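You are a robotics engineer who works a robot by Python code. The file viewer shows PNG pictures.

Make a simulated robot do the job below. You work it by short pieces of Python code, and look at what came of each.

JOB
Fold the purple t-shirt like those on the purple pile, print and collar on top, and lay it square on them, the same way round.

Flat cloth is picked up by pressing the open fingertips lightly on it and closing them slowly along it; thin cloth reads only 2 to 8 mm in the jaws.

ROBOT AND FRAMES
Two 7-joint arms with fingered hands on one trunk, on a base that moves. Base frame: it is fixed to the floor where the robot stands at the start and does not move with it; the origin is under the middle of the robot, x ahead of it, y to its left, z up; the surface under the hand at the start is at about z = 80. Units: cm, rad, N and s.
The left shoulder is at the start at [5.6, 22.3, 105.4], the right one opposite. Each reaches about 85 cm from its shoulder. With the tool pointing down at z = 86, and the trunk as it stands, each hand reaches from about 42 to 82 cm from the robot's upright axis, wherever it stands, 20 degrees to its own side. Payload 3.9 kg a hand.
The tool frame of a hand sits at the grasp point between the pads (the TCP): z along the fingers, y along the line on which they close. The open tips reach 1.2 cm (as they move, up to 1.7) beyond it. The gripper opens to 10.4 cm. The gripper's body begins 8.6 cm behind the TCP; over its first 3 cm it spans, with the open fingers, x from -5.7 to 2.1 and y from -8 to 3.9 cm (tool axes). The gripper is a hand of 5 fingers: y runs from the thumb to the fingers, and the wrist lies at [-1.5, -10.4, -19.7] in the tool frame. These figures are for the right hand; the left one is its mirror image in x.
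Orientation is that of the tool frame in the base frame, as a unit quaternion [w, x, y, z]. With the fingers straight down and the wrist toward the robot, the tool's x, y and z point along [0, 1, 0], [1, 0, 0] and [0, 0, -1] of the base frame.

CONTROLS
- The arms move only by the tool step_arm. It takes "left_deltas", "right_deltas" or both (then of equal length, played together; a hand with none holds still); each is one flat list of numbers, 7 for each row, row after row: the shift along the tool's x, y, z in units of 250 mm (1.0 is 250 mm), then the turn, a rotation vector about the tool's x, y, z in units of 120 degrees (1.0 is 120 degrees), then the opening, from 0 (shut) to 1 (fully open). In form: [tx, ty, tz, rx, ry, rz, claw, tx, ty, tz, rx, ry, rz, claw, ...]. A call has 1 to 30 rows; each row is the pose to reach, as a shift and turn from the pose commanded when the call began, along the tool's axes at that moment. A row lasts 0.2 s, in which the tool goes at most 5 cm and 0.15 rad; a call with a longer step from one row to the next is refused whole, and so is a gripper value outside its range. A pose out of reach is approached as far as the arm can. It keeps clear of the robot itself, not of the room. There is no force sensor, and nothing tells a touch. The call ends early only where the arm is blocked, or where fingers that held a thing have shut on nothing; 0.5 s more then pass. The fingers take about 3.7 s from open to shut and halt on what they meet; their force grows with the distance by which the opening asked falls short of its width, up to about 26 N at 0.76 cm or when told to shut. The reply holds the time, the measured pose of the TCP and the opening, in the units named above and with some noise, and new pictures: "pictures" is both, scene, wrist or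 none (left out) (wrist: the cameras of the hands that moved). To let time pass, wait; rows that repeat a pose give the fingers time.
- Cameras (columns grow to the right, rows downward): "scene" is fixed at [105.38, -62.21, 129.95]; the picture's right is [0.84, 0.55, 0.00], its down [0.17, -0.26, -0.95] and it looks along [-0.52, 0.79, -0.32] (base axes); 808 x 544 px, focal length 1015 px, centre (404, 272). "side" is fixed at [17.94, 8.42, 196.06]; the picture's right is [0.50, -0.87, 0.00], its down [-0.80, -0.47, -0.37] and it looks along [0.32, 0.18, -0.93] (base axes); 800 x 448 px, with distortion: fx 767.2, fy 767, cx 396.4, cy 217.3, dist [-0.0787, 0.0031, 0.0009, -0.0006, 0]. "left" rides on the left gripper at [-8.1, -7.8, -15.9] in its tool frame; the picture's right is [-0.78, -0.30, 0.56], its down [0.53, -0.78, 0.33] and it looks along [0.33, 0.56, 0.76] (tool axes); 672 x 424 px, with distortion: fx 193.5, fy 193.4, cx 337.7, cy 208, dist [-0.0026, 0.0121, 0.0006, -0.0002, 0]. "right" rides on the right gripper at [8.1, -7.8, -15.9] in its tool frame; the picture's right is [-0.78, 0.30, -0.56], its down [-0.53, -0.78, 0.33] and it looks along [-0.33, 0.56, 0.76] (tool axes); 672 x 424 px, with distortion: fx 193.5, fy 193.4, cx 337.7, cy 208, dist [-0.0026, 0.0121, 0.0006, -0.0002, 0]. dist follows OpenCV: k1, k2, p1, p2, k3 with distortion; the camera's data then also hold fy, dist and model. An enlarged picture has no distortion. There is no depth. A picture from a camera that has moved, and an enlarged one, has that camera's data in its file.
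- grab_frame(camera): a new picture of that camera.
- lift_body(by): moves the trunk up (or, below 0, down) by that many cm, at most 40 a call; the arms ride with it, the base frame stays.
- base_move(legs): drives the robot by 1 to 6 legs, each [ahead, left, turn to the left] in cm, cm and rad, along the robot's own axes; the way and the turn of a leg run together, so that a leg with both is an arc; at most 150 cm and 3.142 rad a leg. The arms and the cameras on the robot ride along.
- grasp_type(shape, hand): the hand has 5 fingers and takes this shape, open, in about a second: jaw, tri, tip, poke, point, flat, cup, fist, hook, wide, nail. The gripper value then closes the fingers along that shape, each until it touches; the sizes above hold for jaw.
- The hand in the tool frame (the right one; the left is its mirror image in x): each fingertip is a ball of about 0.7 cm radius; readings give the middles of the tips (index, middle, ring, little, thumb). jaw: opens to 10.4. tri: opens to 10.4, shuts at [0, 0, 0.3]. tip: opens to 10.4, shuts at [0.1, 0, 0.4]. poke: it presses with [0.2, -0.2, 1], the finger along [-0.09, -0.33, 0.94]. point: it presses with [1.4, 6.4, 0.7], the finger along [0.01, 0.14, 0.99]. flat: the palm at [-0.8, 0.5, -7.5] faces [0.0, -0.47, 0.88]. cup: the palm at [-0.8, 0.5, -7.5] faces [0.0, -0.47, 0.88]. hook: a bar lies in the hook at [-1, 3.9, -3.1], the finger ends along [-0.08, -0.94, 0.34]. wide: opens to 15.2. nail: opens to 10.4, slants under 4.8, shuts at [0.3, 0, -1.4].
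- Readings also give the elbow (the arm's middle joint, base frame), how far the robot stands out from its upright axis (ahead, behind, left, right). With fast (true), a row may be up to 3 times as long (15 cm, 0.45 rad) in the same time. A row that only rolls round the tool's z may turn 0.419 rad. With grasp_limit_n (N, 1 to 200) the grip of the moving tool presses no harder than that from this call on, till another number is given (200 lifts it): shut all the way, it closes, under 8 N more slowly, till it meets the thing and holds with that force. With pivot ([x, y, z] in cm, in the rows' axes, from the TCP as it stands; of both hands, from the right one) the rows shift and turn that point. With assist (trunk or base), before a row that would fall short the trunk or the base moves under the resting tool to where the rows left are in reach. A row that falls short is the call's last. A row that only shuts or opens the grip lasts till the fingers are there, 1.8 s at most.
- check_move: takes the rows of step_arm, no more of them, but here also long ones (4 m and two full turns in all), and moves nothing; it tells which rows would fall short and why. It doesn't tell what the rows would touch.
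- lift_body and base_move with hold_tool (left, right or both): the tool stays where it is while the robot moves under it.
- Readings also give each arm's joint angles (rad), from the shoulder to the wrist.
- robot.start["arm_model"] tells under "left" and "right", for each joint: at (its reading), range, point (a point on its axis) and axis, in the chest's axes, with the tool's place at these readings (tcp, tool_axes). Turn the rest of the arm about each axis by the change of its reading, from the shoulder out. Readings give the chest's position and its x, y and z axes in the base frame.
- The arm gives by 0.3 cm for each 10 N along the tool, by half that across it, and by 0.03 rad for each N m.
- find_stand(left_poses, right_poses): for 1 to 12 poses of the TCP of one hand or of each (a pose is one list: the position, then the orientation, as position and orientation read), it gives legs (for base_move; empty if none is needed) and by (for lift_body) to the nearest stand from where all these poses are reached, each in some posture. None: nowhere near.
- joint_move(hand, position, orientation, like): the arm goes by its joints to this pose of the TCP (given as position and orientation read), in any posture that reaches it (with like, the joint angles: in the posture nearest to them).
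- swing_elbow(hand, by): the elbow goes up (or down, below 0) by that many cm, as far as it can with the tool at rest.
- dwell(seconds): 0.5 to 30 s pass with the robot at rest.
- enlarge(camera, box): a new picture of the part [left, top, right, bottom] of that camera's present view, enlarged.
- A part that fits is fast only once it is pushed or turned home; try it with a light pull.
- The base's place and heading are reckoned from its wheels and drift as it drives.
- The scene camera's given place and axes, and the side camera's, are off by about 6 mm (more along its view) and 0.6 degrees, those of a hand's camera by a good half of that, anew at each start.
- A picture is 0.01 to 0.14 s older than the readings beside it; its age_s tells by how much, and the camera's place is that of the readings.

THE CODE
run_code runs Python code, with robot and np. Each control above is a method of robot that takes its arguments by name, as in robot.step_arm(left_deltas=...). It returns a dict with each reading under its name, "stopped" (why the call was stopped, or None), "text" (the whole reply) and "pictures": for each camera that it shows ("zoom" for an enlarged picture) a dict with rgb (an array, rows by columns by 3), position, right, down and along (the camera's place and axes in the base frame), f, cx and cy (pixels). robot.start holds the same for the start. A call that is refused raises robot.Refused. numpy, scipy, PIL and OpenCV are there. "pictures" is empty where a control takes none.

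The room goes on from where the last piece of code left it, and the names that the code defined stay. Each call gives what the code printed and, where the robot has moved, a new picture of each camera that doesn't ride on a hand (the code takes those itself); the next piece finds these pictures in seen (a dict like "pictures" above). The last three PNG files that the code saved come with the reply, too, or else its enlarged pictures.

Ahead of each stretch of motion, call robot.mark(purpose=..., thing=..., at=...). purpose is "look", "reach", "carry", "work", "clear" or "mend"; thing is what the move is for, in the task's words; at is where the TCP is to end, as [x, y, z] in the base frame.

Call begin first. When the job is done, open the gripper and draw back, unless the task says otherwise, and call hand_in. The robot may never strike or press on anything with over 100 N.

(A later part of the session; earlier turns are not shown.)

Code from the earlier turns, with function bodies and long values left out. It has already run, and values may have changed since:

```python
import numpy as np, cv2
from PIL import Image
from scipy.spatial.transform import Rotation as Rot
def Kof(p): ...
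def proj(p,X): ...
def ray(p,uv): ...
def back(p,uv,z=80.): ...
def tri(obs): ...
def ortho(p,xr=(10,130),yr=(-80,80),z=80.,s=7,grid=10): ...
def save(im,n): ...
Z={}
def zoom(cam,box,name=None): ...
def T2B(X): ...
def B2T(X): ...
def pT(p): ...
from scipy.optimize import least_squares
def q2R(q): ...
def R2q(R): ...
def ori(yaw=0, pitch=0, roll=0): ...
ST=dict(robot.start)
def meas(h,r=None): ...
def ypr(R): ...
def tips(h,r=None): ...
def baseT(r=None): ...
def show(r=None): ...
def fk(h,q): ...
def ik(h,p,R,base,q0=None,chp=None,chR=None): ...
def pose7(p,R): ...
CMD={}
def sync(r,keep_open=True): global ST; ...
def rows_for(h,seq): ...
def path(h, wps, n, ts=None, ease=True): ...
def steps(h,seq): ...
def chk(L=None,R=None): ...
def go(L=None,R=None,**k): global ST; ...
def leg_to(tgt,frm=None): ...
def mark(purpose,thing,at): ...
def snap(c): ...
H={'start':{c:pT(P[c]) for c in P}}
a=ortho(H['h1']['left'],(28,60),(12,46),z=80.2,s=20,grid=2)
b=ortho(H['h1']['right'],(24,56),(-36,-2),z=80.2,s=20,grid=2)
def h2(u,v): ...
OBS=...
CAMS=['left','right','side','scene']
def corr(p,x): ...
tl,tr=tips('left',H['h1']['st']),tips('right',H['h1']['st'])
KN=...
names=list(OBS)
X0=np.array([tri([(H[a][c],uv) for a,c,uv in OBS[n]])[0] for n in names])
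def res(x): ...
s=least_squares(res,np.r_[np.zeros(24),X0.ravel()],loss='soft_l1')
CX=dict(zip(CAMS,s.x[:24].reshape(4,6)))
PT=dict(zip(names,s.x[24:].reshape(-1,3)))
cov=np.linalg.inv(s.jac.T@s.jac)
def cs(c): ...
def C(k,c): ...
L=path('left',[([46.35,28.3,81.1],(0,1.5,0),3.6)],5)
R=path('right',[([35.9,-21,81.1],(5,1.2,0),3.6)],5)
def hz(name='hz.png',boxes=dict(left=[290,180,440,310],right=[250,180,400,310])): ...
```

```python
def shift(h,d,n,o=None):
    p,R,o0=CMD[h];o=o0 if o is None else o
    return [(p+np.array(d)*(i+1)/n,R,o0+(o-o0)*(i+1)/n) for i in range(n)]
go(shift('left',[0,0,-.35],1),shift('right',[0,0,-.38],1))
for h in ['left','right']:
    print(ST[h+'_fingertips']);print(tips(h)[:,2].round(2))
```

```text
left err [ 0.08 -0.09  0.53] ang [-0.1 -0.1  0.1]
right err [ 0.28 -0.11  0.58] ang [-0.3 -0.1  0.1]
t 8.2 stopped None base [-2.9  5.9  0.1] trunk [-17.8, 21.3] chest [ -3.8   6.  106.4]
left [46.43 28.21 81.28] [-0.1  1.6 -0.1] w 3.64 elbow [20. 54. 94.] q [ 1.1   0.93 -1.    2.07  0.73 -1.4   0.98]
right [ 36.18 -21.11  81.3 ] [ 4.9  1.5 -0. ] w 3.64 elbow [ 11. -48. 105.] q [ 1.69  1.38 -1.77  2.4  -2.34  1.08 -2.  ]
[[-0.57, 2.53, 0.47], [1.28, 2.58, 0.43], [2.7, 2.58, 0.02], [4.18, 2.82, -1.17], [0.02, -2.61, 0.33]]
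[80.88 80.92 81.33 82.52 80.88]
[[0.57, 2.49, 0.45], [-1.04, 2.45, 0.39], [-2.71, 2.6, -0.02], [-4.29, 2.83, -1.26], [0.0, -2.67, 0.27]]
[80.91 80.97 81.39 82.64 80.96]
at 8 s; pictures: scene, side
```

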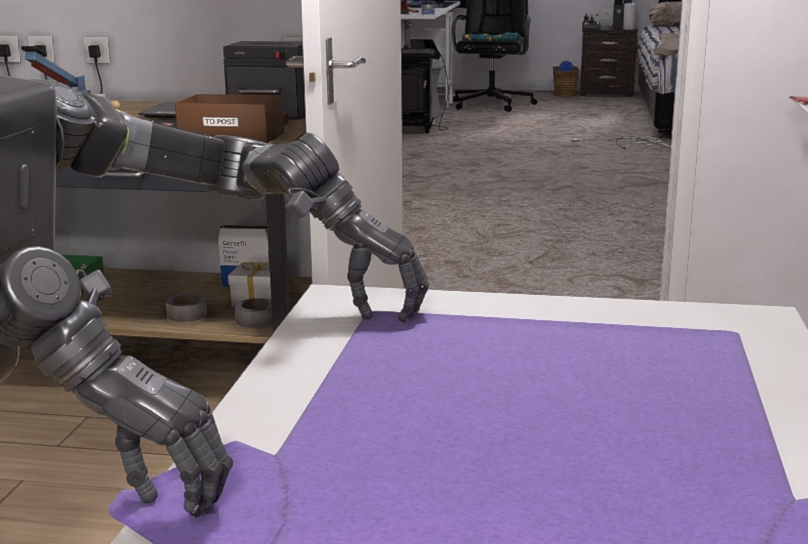

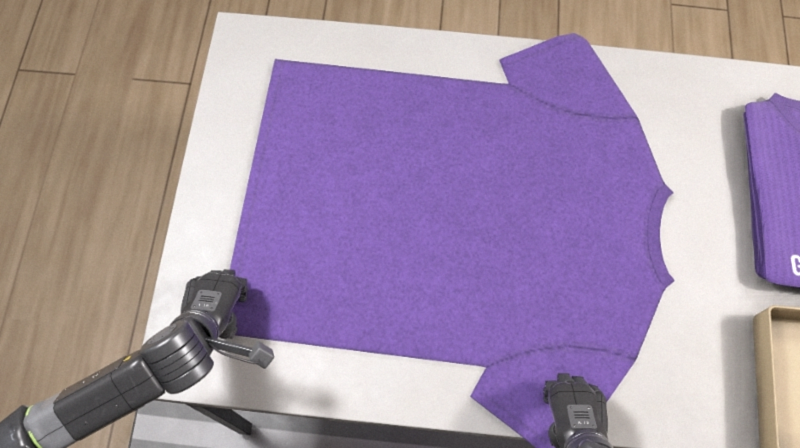

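```python
def pinch(h,zc,dy,n=9,hold=2,zend=None):
    p,R,o0=CMD[h];y=R.apply([0,1,0]);y[2]=0;y/=np.linalg.norm(y);out=[]
    zend=zc if zend is None else zend
    for i in range(n):
        u=(i+1)/n;q=p+y*dy*u;q[2]=zc+(zend-zc)*u**2;out.append((q,R,o0*(1-u)))
    return out+[out[-1]]*hold
mark('work','pinch the near side of the purple t-shirt',[37.5,-21,81.2])
go(pinch('left',81.05,1.5),pinch('right',81.08,1.5))
for h in ['left','right']:
    print(ST[h+'_fingertips']);print(tips(h).round(2))
hz()
save(robot.enlarge(camera='scene',box=[90,420,270,544])['pictures']['zoom']['rgb'],'z1.png')
save(robot.enlarge(camera='scene',box=[320,250,470,350])['pictures']['zoom']['rgb'],'z2.png')
```

```text
left err [ 0.18 -0.07  0.26] ang [-0.4  0.   0.1]
right err [ 0.31 -0.22  0.18] ang [-0.6  0.   0.1]
t 10.8 stopped None base [-2.9  5.9  0.1] trunk [-17.8, 21.3] chest [ -3.7   5.9 106.3]
left [48.03 28.23 81.31] [-0.1  1.9  0. ] w 0.65 elbow [21. 53. 94.] q [ 1.12  0.91 -1.    2.02  0.73 -1.39  0.96]
right [ 37.71 -21.09  81.26] [4.9 1.8 0. ] w 0.39 elbow [ 12. -48. 105.] q [ 1.69  1.35 -1.76  2.36 -2.33  1.07 -2.01]
[[-0.8, 1.25, 0.37], [0.99, 1.15, 0.44], [2.78, 0.62, 0.03], [4.33, 0.83, -1.28], [-0.32, -0.22, -0.05]]
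[[49.29 27.43 80.98]
 [49.19 29.22 80.91]
 [48.65 31.01 81.3 ]
 [48.82 32.56 82.62]
 [47.8  27.91 81.35]]
[[1.05, 0.99, 0.4], [-1.1, 0.52, 0.15], [-2.7, 0.4, 0.11], [-4.29, 0.67, -1.27], [0.38, 0.05, -0.07]]
[[ 38.62 -19.96  80.89]
 [ 38.32 -22.14  81.13]
 [ 38.34 -23.75  81.16]
 [ 38.7  -25.31  82.55]
 [ 37.72 -20.71  81.33]]
at 11 s; pictures: scene, side, hz.png, z1.png, z2.png
```

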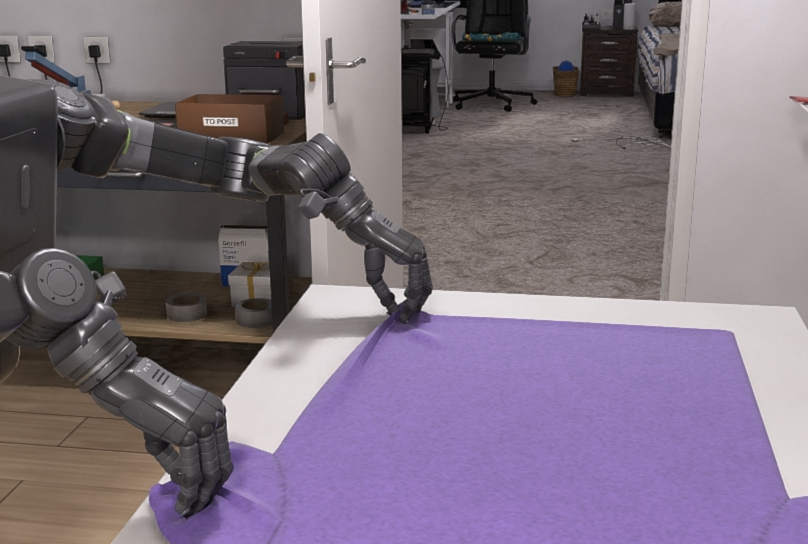

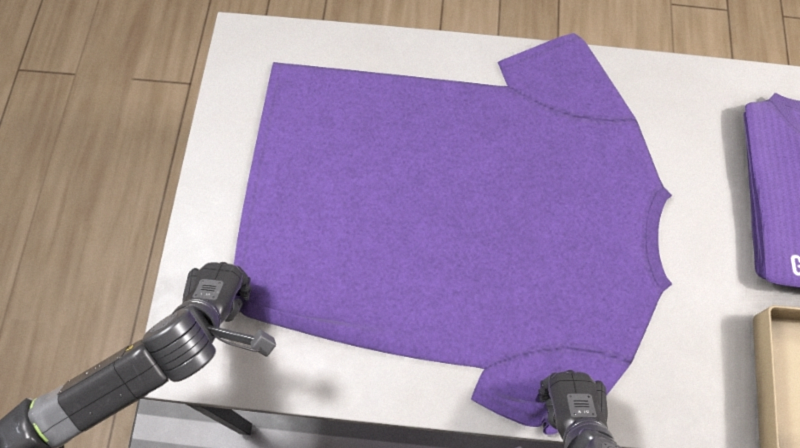

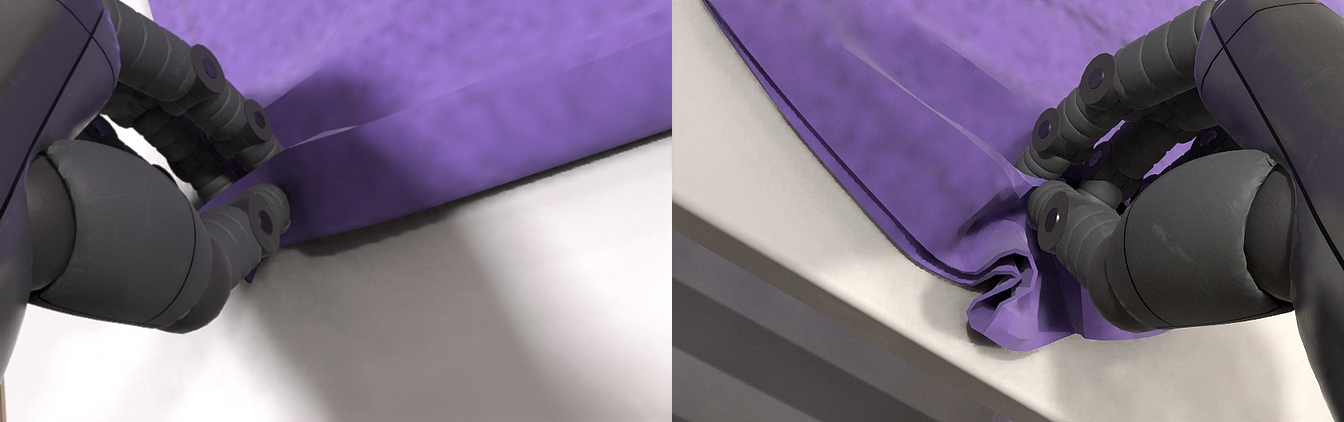

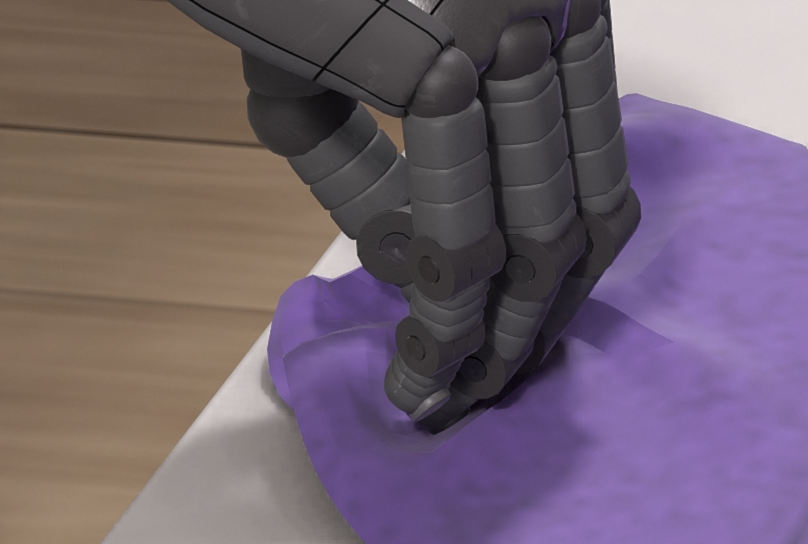

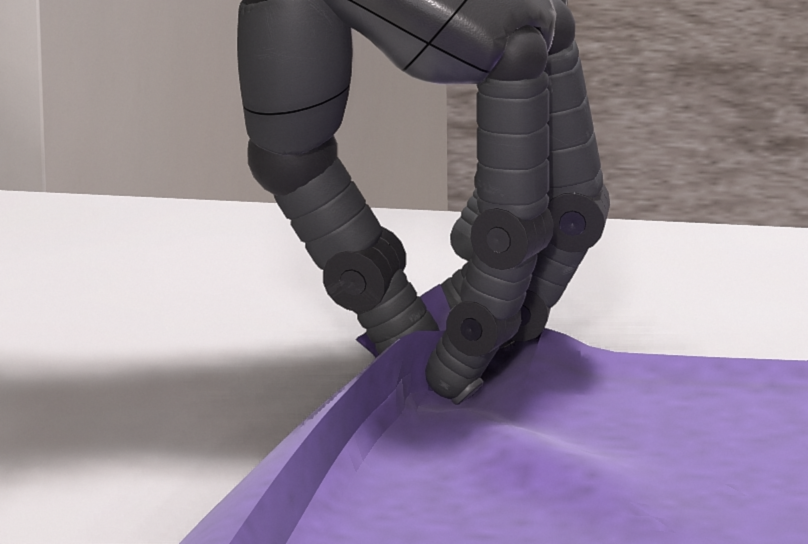

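```python
L=path('left',[([50,28.3,84],(0,-6,0),0),([53.3,28.3,85.6],(0,-20,0),0),([56,28.3,85],(0,-32,0),0),([57.5,28.3,83.8],(0,-38,0),0)],16,ts=[.25,.52,.78,1])
R=path('right',[([43.5,-21.1,88],(4,0,0),0),([52,-21.2,93.5],(2,-7,0),0),([60,-21.3,90.5],(0,-14,0),0),([64.5,-21.4,86],(0,-18,0),0)],16,ts=[.25,.55,.8,1])
c=chk(L,R)
if 'every row is in reach' in c['text']:
    mark('work','fold the near side of the purple t-shirt',[64.5,-21.4,86])
    go(L,R)
    def top(name='top.png',xr=(28,108),yr=(-62,45),z=80.6): save(ortho(cs('side'),xr,yr,z=z,s=11,grid=5),name)
    top();hz(boxes=dict(left=[230,130,520,360],right=[160,130,450,360]))
```

```text
L steps [1.14 0.08 0.  ]
R steps [2.83 0.04 0.  ]
every row is in reach
left fingertips at the last pose, as now bent (base frame): [[42.2, 48.3, 82.7], [41.4, 50.3, 82.6], [40.4, 51.6, 83.4], [40.6, 53.5, 84.2], [41.3, 48.9, 83.6]]
right fingertips at the last pose, as now bent (base frame): [[68.4, 7.5, 85.0], [68.6, 5.5, 85.5], [69.0, 3.9, 85.9], [70.1, 2.8, 87.0], [68.4, 6.7, 85.9]]
left err [ 0.22  0.18 -0.39] ang [ 0.2 -0.3 -0.6]
right err [ 0.38 -0.26 -0.09] ang [-0.8 -0.1  0.3]
t 16.9 stopped None base [-2.9  5.9  0.1] trunk [-17.8, 21.3] chest [ -3.3   6.  106.3]
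left [57.72 28.48 83.41] [  0.8 -38.2   0.1] w 0.08 elbow [ 34.  36. 101.] q [ 1.56  0.3  -1.06  0.64  1.11 -1.74  0.28]
right [ 64.88 -21.66  85.91] [ -0.3 -17.2  -0.2] w 0.0 elbow [ 33. -29. 106.] q [ 1.77  0.46 -1.63  0.71 -1.61  1.25 -2.86]
at 18 s; pictures: scene, side, top.png, hz.png
```

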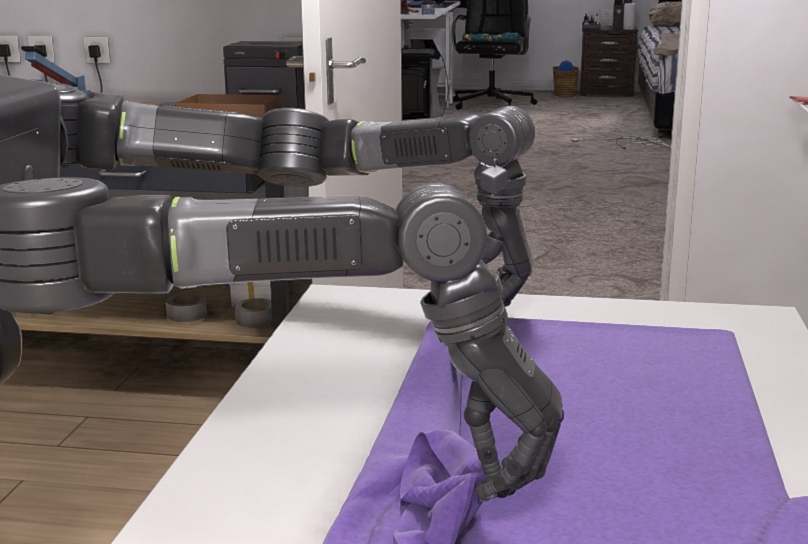

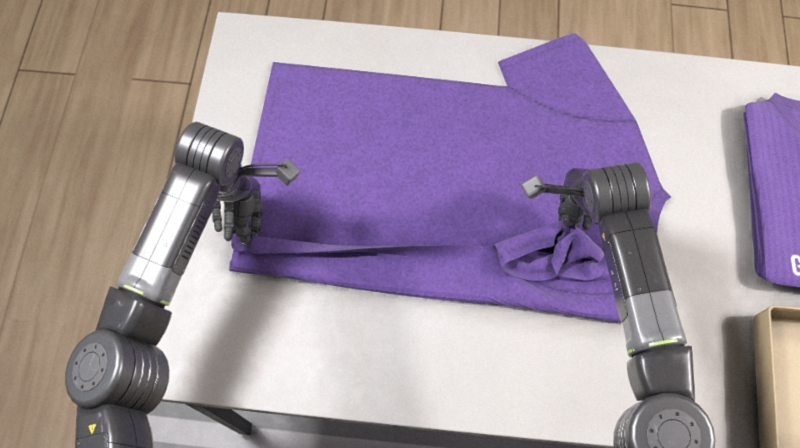

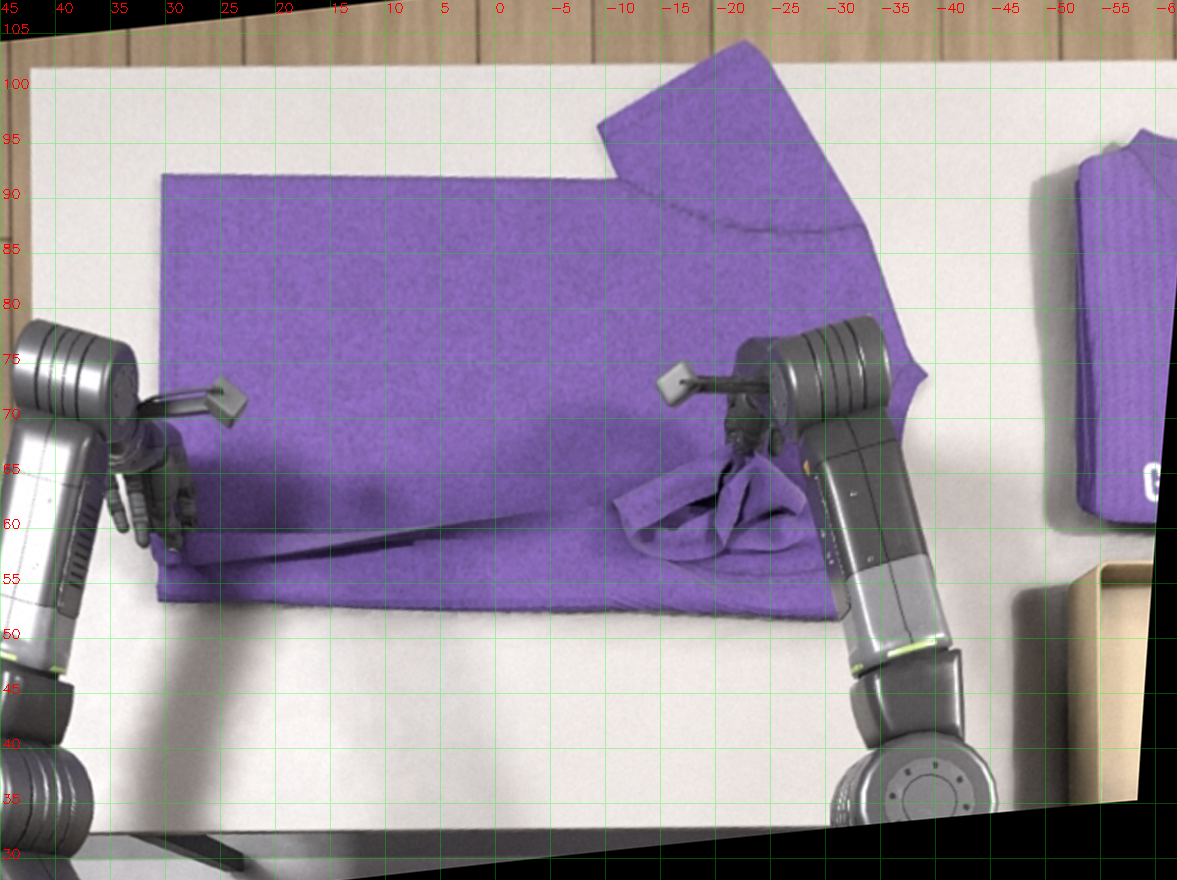

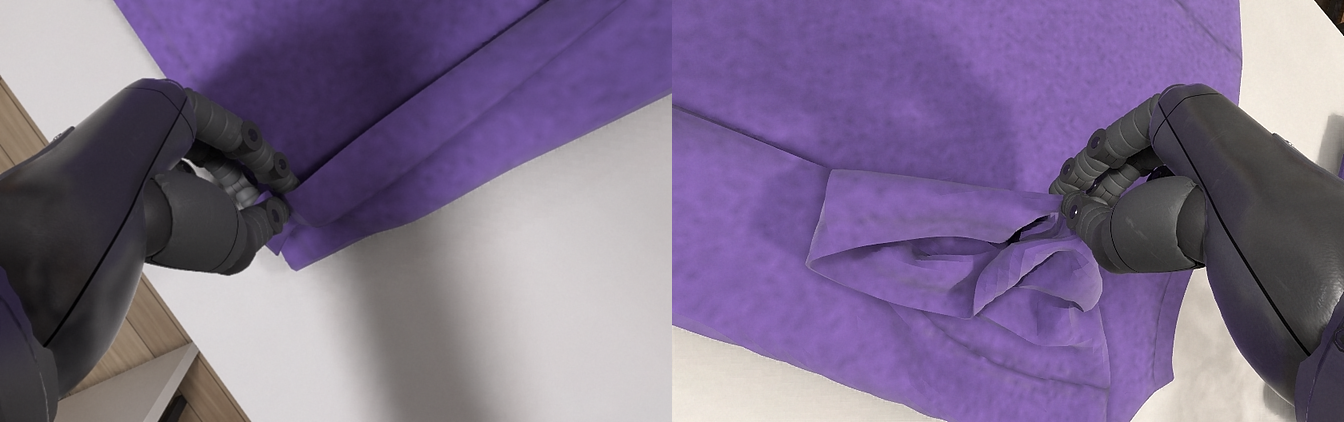

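```python
for h in ['left','right']:
    print(ST[h+'_fingertips']);print(tips(h).round(2))
hz(boxes=dict(left=[310,210,410,280],right=[280,200,380,280]))
save(robot.enlarge(camera='scene',box=[380,390,590,544])['pictures']['zoom']['rgb'],'z1.png')
save(robot.enlarge(camera='side',box=[210,200,330,290])['pictures']['zoom']['rgb'],'z2.png')
```

```text
[[-1.26, 0.87, 0.4], [1.1, 0.98, 0.42], [2.7, 0.29, -0.01], [4.12, 0.47, -1.19], [-0.14, -0.08, 0.09]]
[[58.17 27.23 82.55]
 [58.22 29.59 82.48]
 [57.92 31.18 83.24]
 [58.78 32.61 84.06]
 [57.6  28.34 83.39]]
[[0.71, 1.05, 0.58], [-1.06, 0.43, 0.31], [-2.61, 0.07, 0.02], [-4.22, 0.23, -1.18], [0.17, 0.48, -0.25]]
[[ 65.71 -20.96  85.04]
 [ 65.19 -22.72  85.49]
 [ 64.92 -24.27  85.88]
 [ 65.43 -25.88  86.98]
 [ 65.41 -21.49  86.01]]
at 18 s; pictures: hz.png, z1.png, z2.png
```

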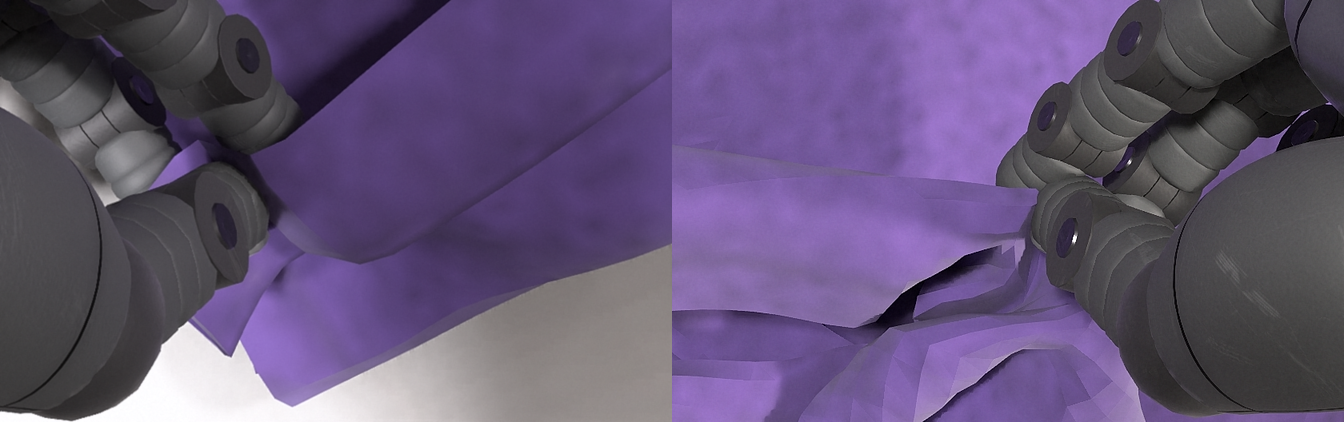

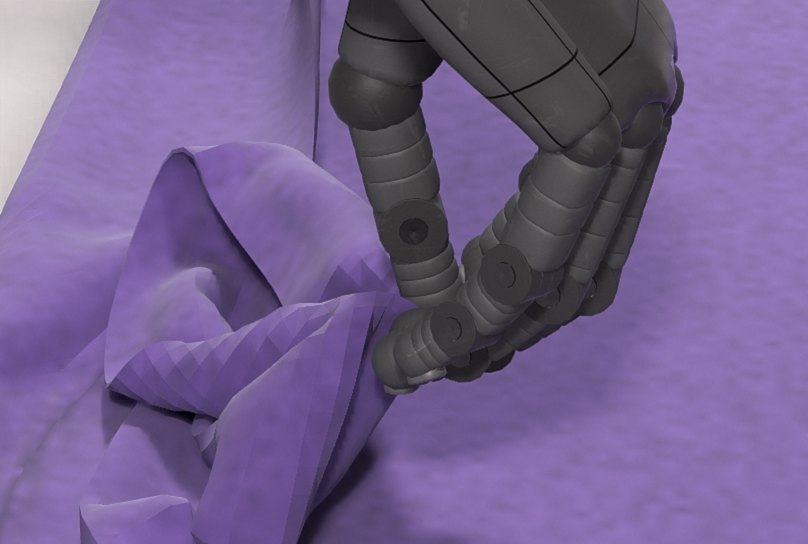

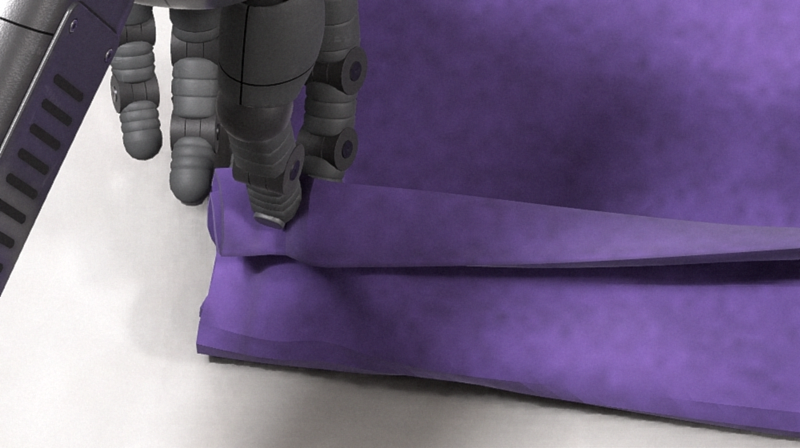

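```python
L=path('left',[([57.9,28.3,83.0],(0,-38,0),0)],4)
R=path('right',[([66.9,-21.5,83.0],(0,-14,0),0)],4)
c=chk(L,R)
mark('work','fold the near side of the purple t-shirt',[66.9,-21.5,83])
go(L,R)
L=path('left',[([58.3,28.3,83.2],(0,-34,0),1.6),([60.5,28.3,83.2],(0,-22,0),3.0),([65,28.3,86],(0,-8,0),3.6),([69,28.3,91],(0,5,0),3.6)],14,ts=[.25,.5,.75,1])
R=path('right',[([67.3,-21.5,83.1],(0,-12,0),1.6),([69.3,-21.5,83.5],(0,-4,0),3.0),([72,-21.5,87],(0,5,0),3.6),([74,-21.5,92],(0,12,0),3.6)],14,ts=[.25,.5,.75,1])
c=chk(L,R)
if 'every row is in reach' in c['text']:
    mark('clear','near side of the purple t-shirt',[74,-21.5,92])
    go(L,R)
    top();hz(boxes=dict(left=[230,170,560,424],right=[120,170,450,424]))
    H['h2']={c:snap(c) for c in ['left','right','side','scene']};H['h2']['st']=ST
    Image.fromarray(H['h2']['right']['rgb']).resize((1344,848),Image.LANCZOS).save('right.png')
```

```text
L steps [0.27 0.   0.  ]
R steps [1.16 0.02 0.  ]
every row is in reach
left fingertips at the last pose, as now bent (base frame): [[42.6, 48.3, 81.9], [41.7, 50.4, 81.9], [40.8, 51.8, 82.6], [41.0, 53.5, 83.5], [41.7, 49.1, 82.8]]
right fingertips at the last pose, as now bent (base frame): [[70.6, 8.4, 82.1], [70.9, 6.4, 82.5], [71.3, 4.8, 82.9], [72.3, 3.6, 84.0], [70.6, 7.6, 83.0]]
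left err [ 0.2   0.17 -0.28] ang [-0.1  0.1 -0.4]
right err [ 0.36 -0.36 -0.05] ang [-0.5  0.2  0.4]
t 19.0 stopped None base [-2.9  5.9  0.1] trunk [-17.8, 21.3] chest [ -3.3   6.  106.3]
left [58.1  28.47 82.72] [  0.5 -37.9   0.4] w 0.08 elbow [ 34.  36. 101.] q [ 1.56  0.28 -1.07  0.6   1.1  -1.71  0.26]
right [ 67.26 -21.86  82.95] [ -0.4 -13.5   0.1] w 0.0 elbow [ 34. -27. 105.] q [ 1.71  0.4  -1.62  0.6  -1.62  1.14 -2.92]
L steps [2.11 0.09 0.54]
R steps [1.77 0.06 0.54]
every row is in reach
left fingertips at the last pose, as now bent (base frame): [[53.2, 53.0, 90.4], [52.3, 55.1, 90.4], [51.1, 56.3, 90.8], [50.5, 57.7, 92.0], [51.8, 53.6, 90.7]]
right fingertips at the last pose, as now bent (base frame): [[77.3, 11.3, 91.5], [77.5, 9.3, 91.7], [77.7, 7.7, 91.9], [78.3, 6.3, 93.1], [77.0, 10.4, 92.2]]
left err [ 0.16 -0.1  -0.29] ang [-0.   0.3 -0.2]
right err [ 0.23 -0.14 -0.16] ang [-0.1  0.1  0.2]
t 23.1 stopped None base [-2.9  5.9  0.1] trunk [-17.8, 21.3] chest [ -3.3   6.  106.3]
left [69.16 28.2  90.71] [0.2 5.  0.3] w 3.59 elbow [ 32.  41. 100.] q [ 1.52  0.46 -1.01  1.05  0.83 -1.23  0.49]
right [ 74.23 -21.64  91.84] [-0.2 12.1  0.1] w 3.43 elbow [ 32. -30. 107.] q [ 1.78  0.5  -1.61  0.8  -1.84  0.8  -2.71]
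at 23 s; pictures: scene, side, top.png, hz.png, right.png
```

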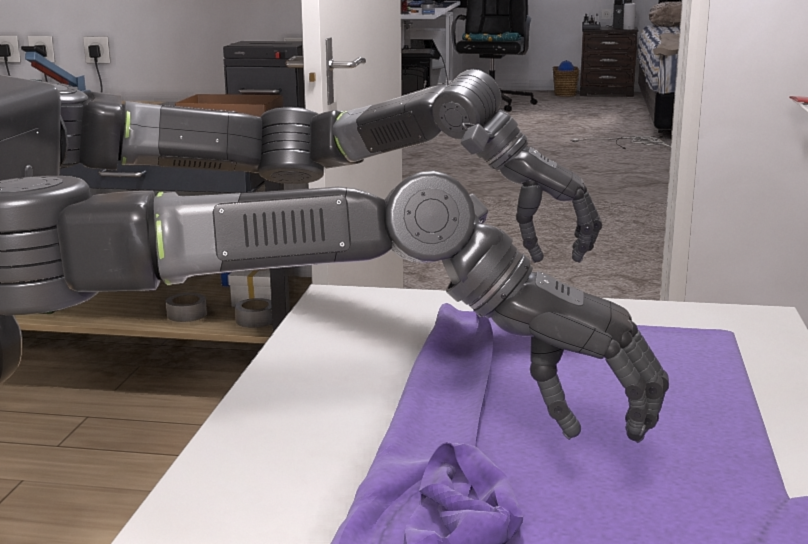

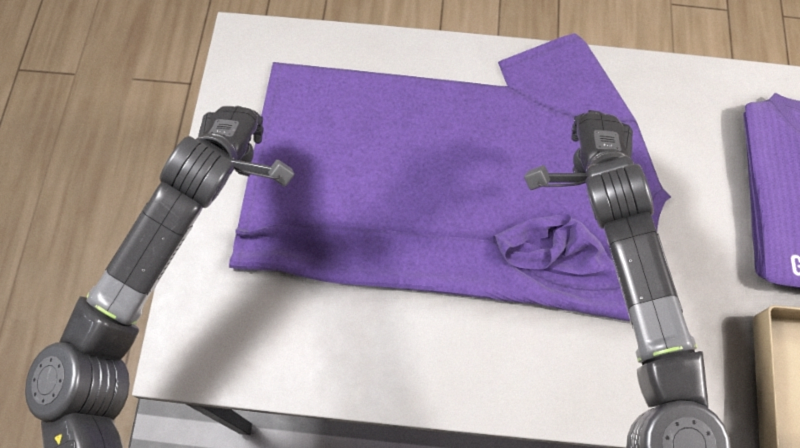

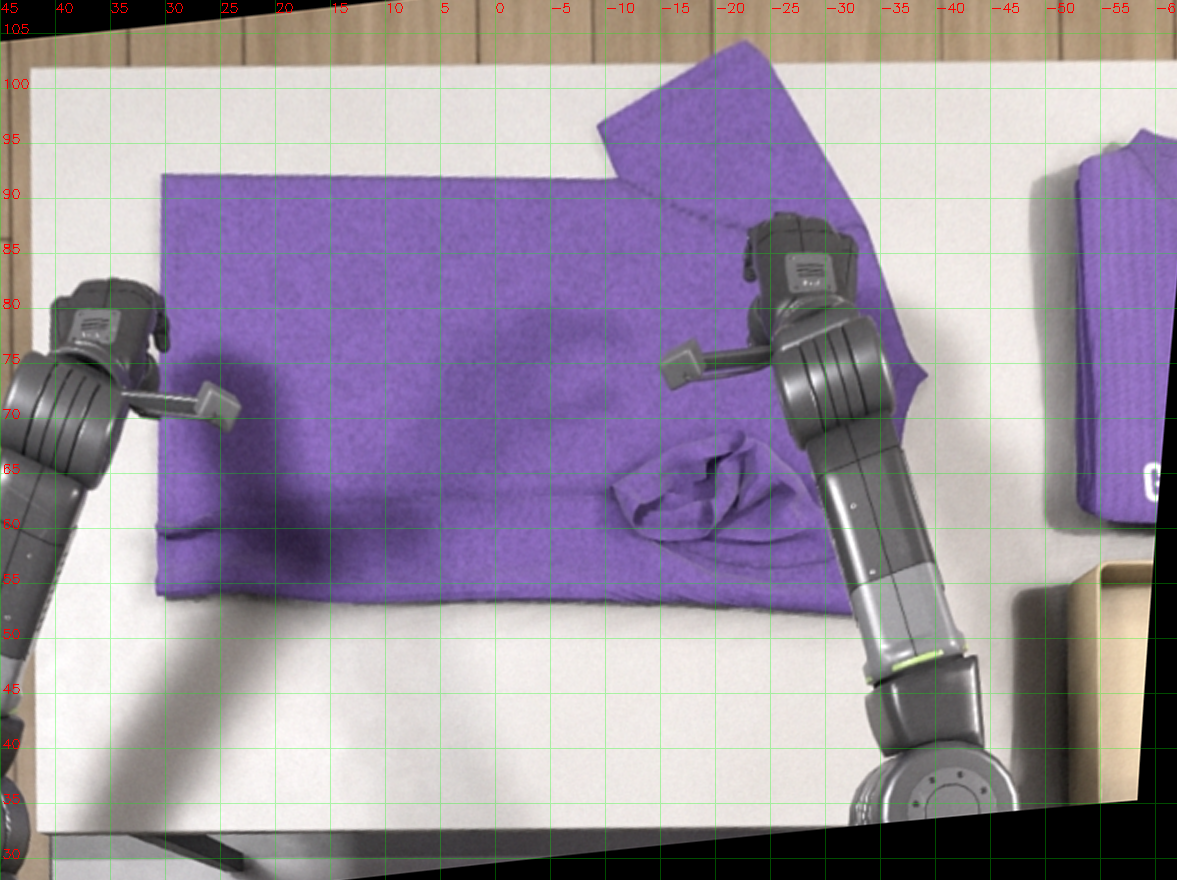

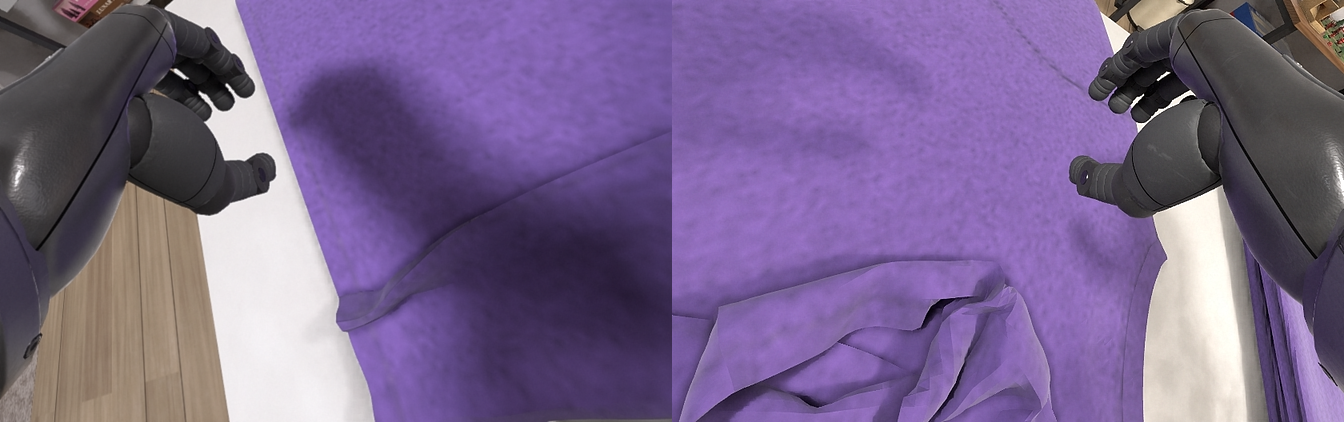

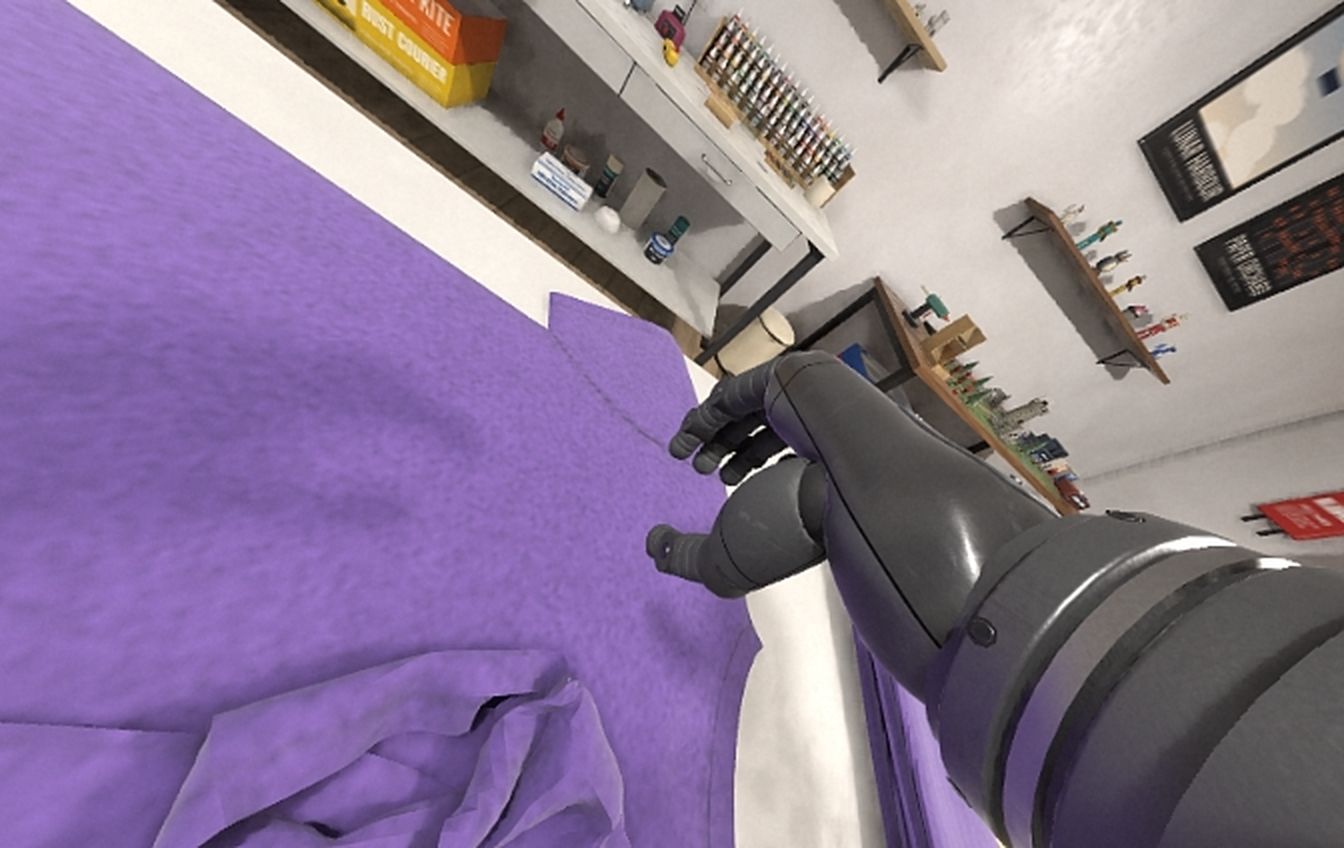

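```python
def zs(cam,box,name=None):
    p=corr(pT(robot.enlarge(camera=cam,box=box)['pictures']['zoom']),CX[cam])
    if name: save(p['rgb'],name+'.png');Z[name]=p
    return p
zs('side',[485,200,625,290],'zA');zs('scene',[375,425,555,544],'zB');zs('right',[70,280,330,424],'zC')
```

```text
at 23 s; pictures: zA.png, zB.png, zC.png
```

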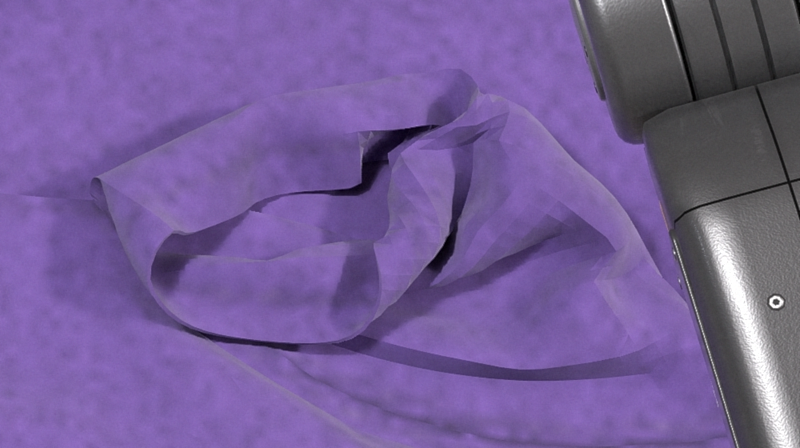

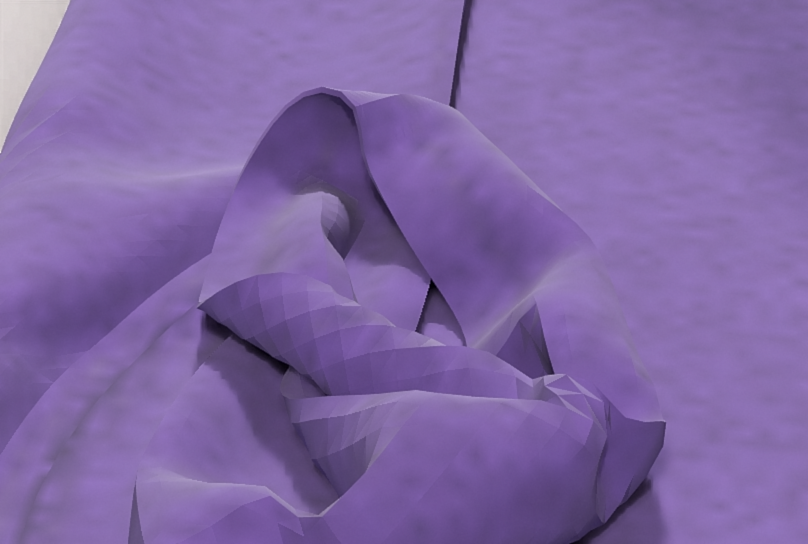

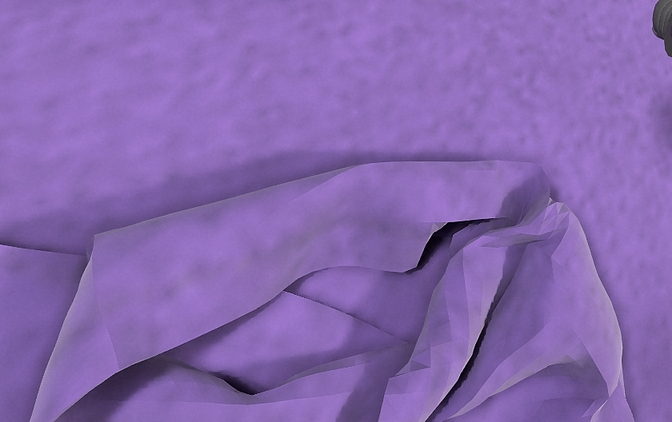

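```python
A_,B_,C_=Z['zA'],Z['zB'],Z['zC']
for n,o in {'tip':[(A_,(362,335)),(B_,(200,305))],
 'ring left':[(A_,(158,255)),(B_,(325,90))],
 'ring corner':[(A_,(183,232)),(B_,(358,108)),(C_,(119,371))],
 'left out':[(A_,(100,178)),(B_,(450,105)),(C_,(94,235))],
 'notch':[(A_,(360,133)),(B_,(534,298)),(C_,(424,225))],
 'notch2':[(A_,(361,188)),(B_,(467,345)),(C_,(410,272))],
 'front':[(A_,(475,75)),(B_,(665,422)),(C_,(540,165))],
 'pleat':[(A_,(435,285)),(B_,(290,400)),(C_,(445,417))],
 'right':[(A_,(597,280)),(B_,(137,477))],
 }.items():
    X,e=tri(o);print(n,X.round(1),e)
```

```text
tip [ 58.7 -19.1  82.4] [array([0.5, 1.8]), array([ 3.2, -0.8])]
ring left [ 60.2 -12.4  83.8] [array([-0.1, -0.8]), array([-0.7,  0.4])]
ring corner [ 61.  -13.1  83.8] [array([-1.7,  0.3]), array([-0.7, -0.8]), array([ 4.3, -1.7])]
left out [ 63.  -10.6  82.7] [array([1.5, 1.2]), array([9.6, 0.1]), array([-7.5,  7.3])]
notch [ 65.3 -18.6  82.9] [array([-2.7,  2. ]), array([ 0.3, -0.7]), array([ 3.6, -1.7])]
notch2 [ 64.  -19.   81.9] [array([ 0.1, -2.6]), array([-1. ,  1.5]), array([-1.2,  1.8])]
front [ 68.1 -22.2  82.5] [array([-6.2, -3.6]), array([-2.7,  3.4]), array([3.7, 2.4])]
pleat [ 60.9 -21.6  82. ] [array([ 6.8, -1.1]), array([ 3.9, -0.3]), array([-8. ,  3.7])]
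right [ 59.8 -26.5  83.6] [array([ 9.6, 36.8]), array([ 61.3, -20.3])]
at 23 s; pictures: none, as the robot has not moved
```

```python
for z in [81.5,82,82.5,83]:
    X=back(A_,[(290,343)],z)[0];print(X.round(1),proj(B_,X).round(0))
Lc=zs('left',[230,170,560,424]);Sc=zs('scene',[400,280,540,374],'z1');Ss=zs('side',[205,205,305,275],'z2')
R=path('right',[([63,-18.8,88.5],(0,3,0),3.6),([59.0,-18.2,85.5],(0,0,0),3.6),([58.8,-18.2,82.6],(0,0,0),3.6)],12,ts=[.5,.78,1])
L=path('left',[([58,28.3,88],(0,-8,0),3.0),([54.8,28.3,85.5],(0,-14,0),2.6),([54.6,28.3,83.4],(0,-15,0),2.6)],12,ts=[.5,.78,1])
c=chk(L,R)
if 'every row is in reach' in c['text']:
    mark('mend','bunched sleeve of the purple t-shirt',[58.8,-18.2,82.6])
    go(L,R)
    for h in ['left','right']: print(tips(h).round(2))
    hz()
    zs('scene',[375,425,555,544],'z1');zs('scene',[400,260,540,354],'z2')
```

```text
[ 58.6 -17.   81.5] [[213. 289.]]
[ 58.4 -16.9  82. ] [[205. 265.]]
[ 58.2 -16.9  82.5] [[198. 241.]]
[ 58.1 -16.8  83. ] [[190. 217.]]
L steps [2.17 0.05 0.18]
R steps [2.25 0.03 0.  ]
every row is in reach
left fingertips at the last pose, as now bent (base frame): [[41.0, 48.3, 82.1], [40.3, 49.8, 82.1], [39.7, 51.4, 82.5], [39.7, 53.1, 83.6], [36.3, 46.9, 83.6]]
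right fingertips at the last pose, as now bent (base frame): [[63.5, 8.6, 82.1], [64.2, 7.0, 82.1], [64.9, 5.5, 82.5], [65.6, 4.2, 83.7], [59.1, 6.0, 82.2]]
left err [ 0.11 -0.02 -0.29] ang [-0.   0.2 -0.2]
right err [ 0.21 -0.15 -0.18] ang [-0.3 -0.2  0.1]
t 26.7 stopped None base [-2.9  5.9  0.1] trunk [-17.8, 21.3] chest [ -3.3   6.  106.2]
left [54.71 28.28 83.11] [  0.2 -15.    0.3] w 2.65 elbow [28. 47. 97.] q [ 1.37  0.66 -1.05  1.48  1.01 -1.54  0.67]
right [ 59.01 -18.35  82.42] [-0.1  0.3 -0.2] w 3.43 elbow [ 27. -38. 106.] q [ 1.77  0.8  -1.76  1.54 -2.05  0.97 -2.21]
[[56.59 27.69 82.19]
 [56.53 29.42 82.22]
 [56.74 31.04 82.52]
 [57.22 32.55 83.67]
 [52.64 28.21 83.36]]
[[ 61.52 -17.76  82.04]
 [ 61.43 -19.48  82.05]
 [ 61.62 -21.15  82.42]
 [ 61.72 -22.62  83.64]
 [ 56.55 -18.34  82.14]]
at 27 s; pictures: scene, side, hz.png, z1.png, z2.png
```

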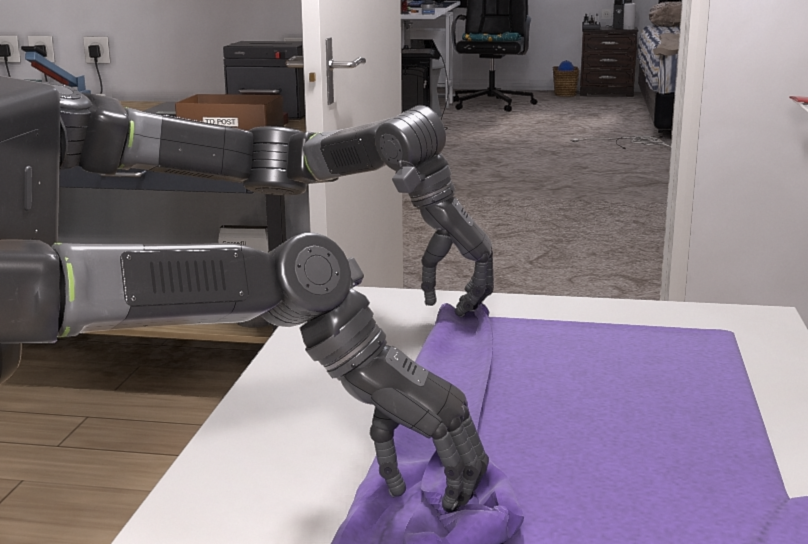

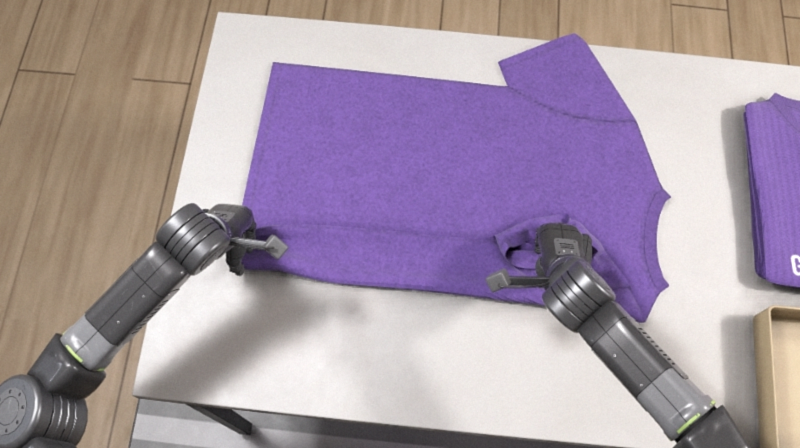

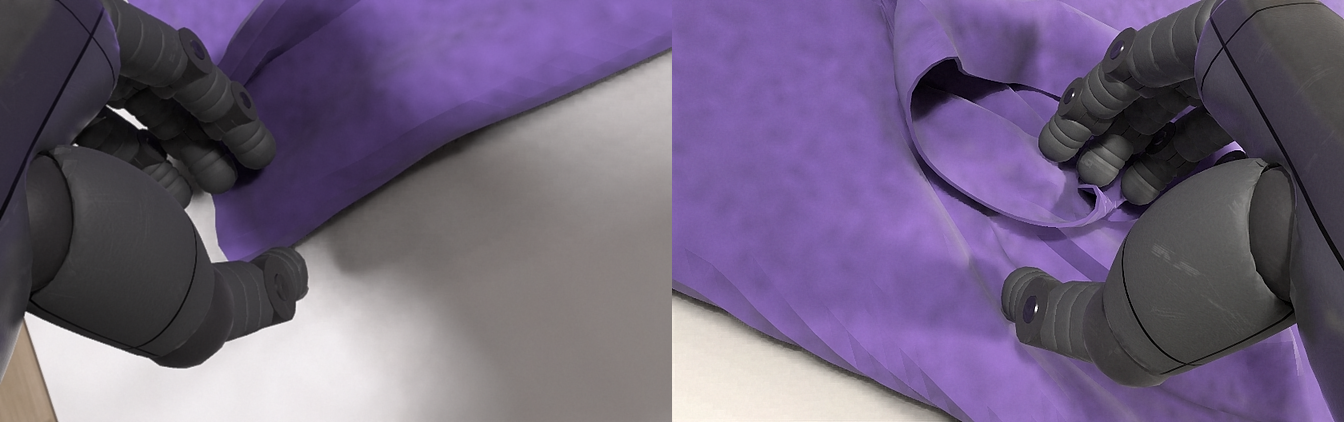

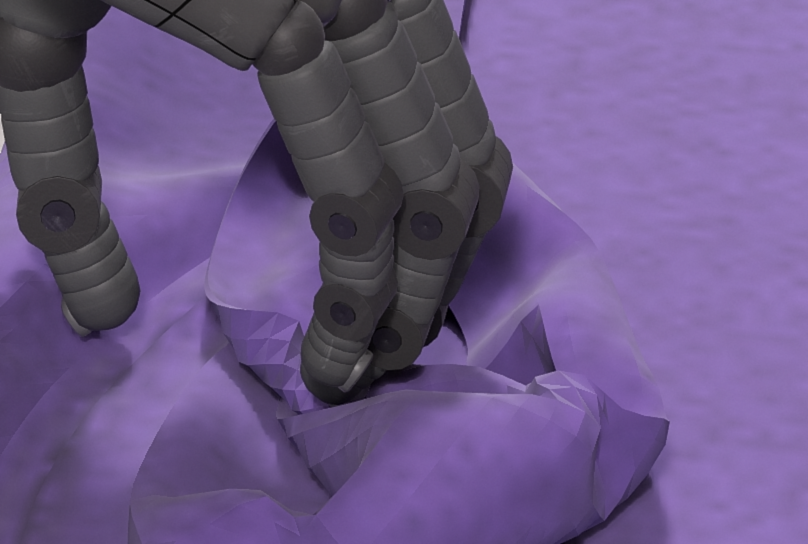

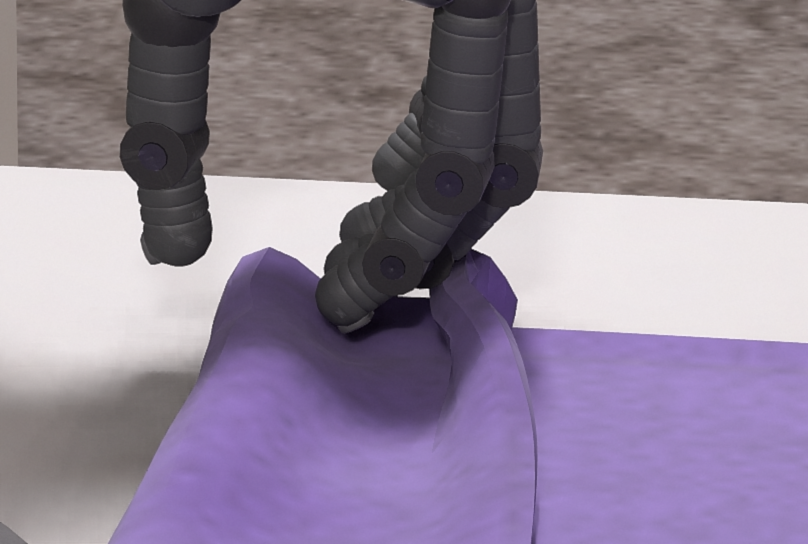

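```python
R=pinch('right',82.05,1.3,n=9,hold=2)
L=path('left',[([57,28.3,83.8],(0,-22,0),2.6),([62,28.3,83.6],(0,-22,0),2.6),([65,28.3,84],(0,-18,0),2.6),([69,28.3,88],(0,-8,0),2.6)],11,ts=[.25,.55,.75,1])
c=chk(L,R)
if 'every row is in reach' in c['text']:
    mark('mend','bunched sleeve of the purple t-shirt',[60.1,-18.2,82.05])
    go(L,R,grasp_limit_n=12)
    print(ST['right_fingertips'])
    hz(boxes=dict(left=[260,180,520,400],right=[250,180,400,310]))
    zs('scene',[375,425,555,544],'z1');zs('scene',[400,260,540,354],'z2')
```

```text
L steps [2.   0.06 0.  ]
R steps [0.57 0.   0.4 ]
every row is in reach
left fingertips at the last pose, as now bent (base frame): [[53.9, 53.9, 87.0], [53.2, 55.5, 87.0], [52.6, 57.1, 87.4], [52.4, 58.6, 88.6], [49.9, 52.8, 87.7]]
right fingertips at the last pose, as now bent (base frame): [[64.7, 9.1, 81.5], [65.3, 7.6, 81.5], [66.1, 6.0, 81.9], [66.8, 4.7, 83.1], [60.3, 6.5, 81.6]]
left err [ 0.17 -0.11 -0.28] ang [-0.2  0.4 -0. ]
right err [ 0.25 -0.21 -0.14] ang [-0.3 -0.2  0.1]
t 29.8 stopped None base [-2.9  5.9  0.1] trunk [-17.8, 21.3] chest [ -3.3   6.  106.2]
left [69.17 28.19 87.72] [ 0.  -7.8  0.4] w 2.65 elbow [ 34.  36. 102.] q [ 1.61  0.29 -1.03  0.66  0.95 -1.29  0.28]
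right [ 60.35 -18.41  81.91] [-0.1  0.3 -0.2] w 0.81 elbow [ 28. -38. 105.] q [ 1.75  0.77 -1.76  1.47 -2.03  0.95 -2.24]
[[0.71, 1.12, 0.29], [-1.08, 0.78, 0.36], [-2.67, 0.64, -0.07], [-4.33, 0.82, -1.15], [0.08, -0.3, 0.01]]
at 30 s; pictures: scene, side, hz.png, z1.png, z2.png
```

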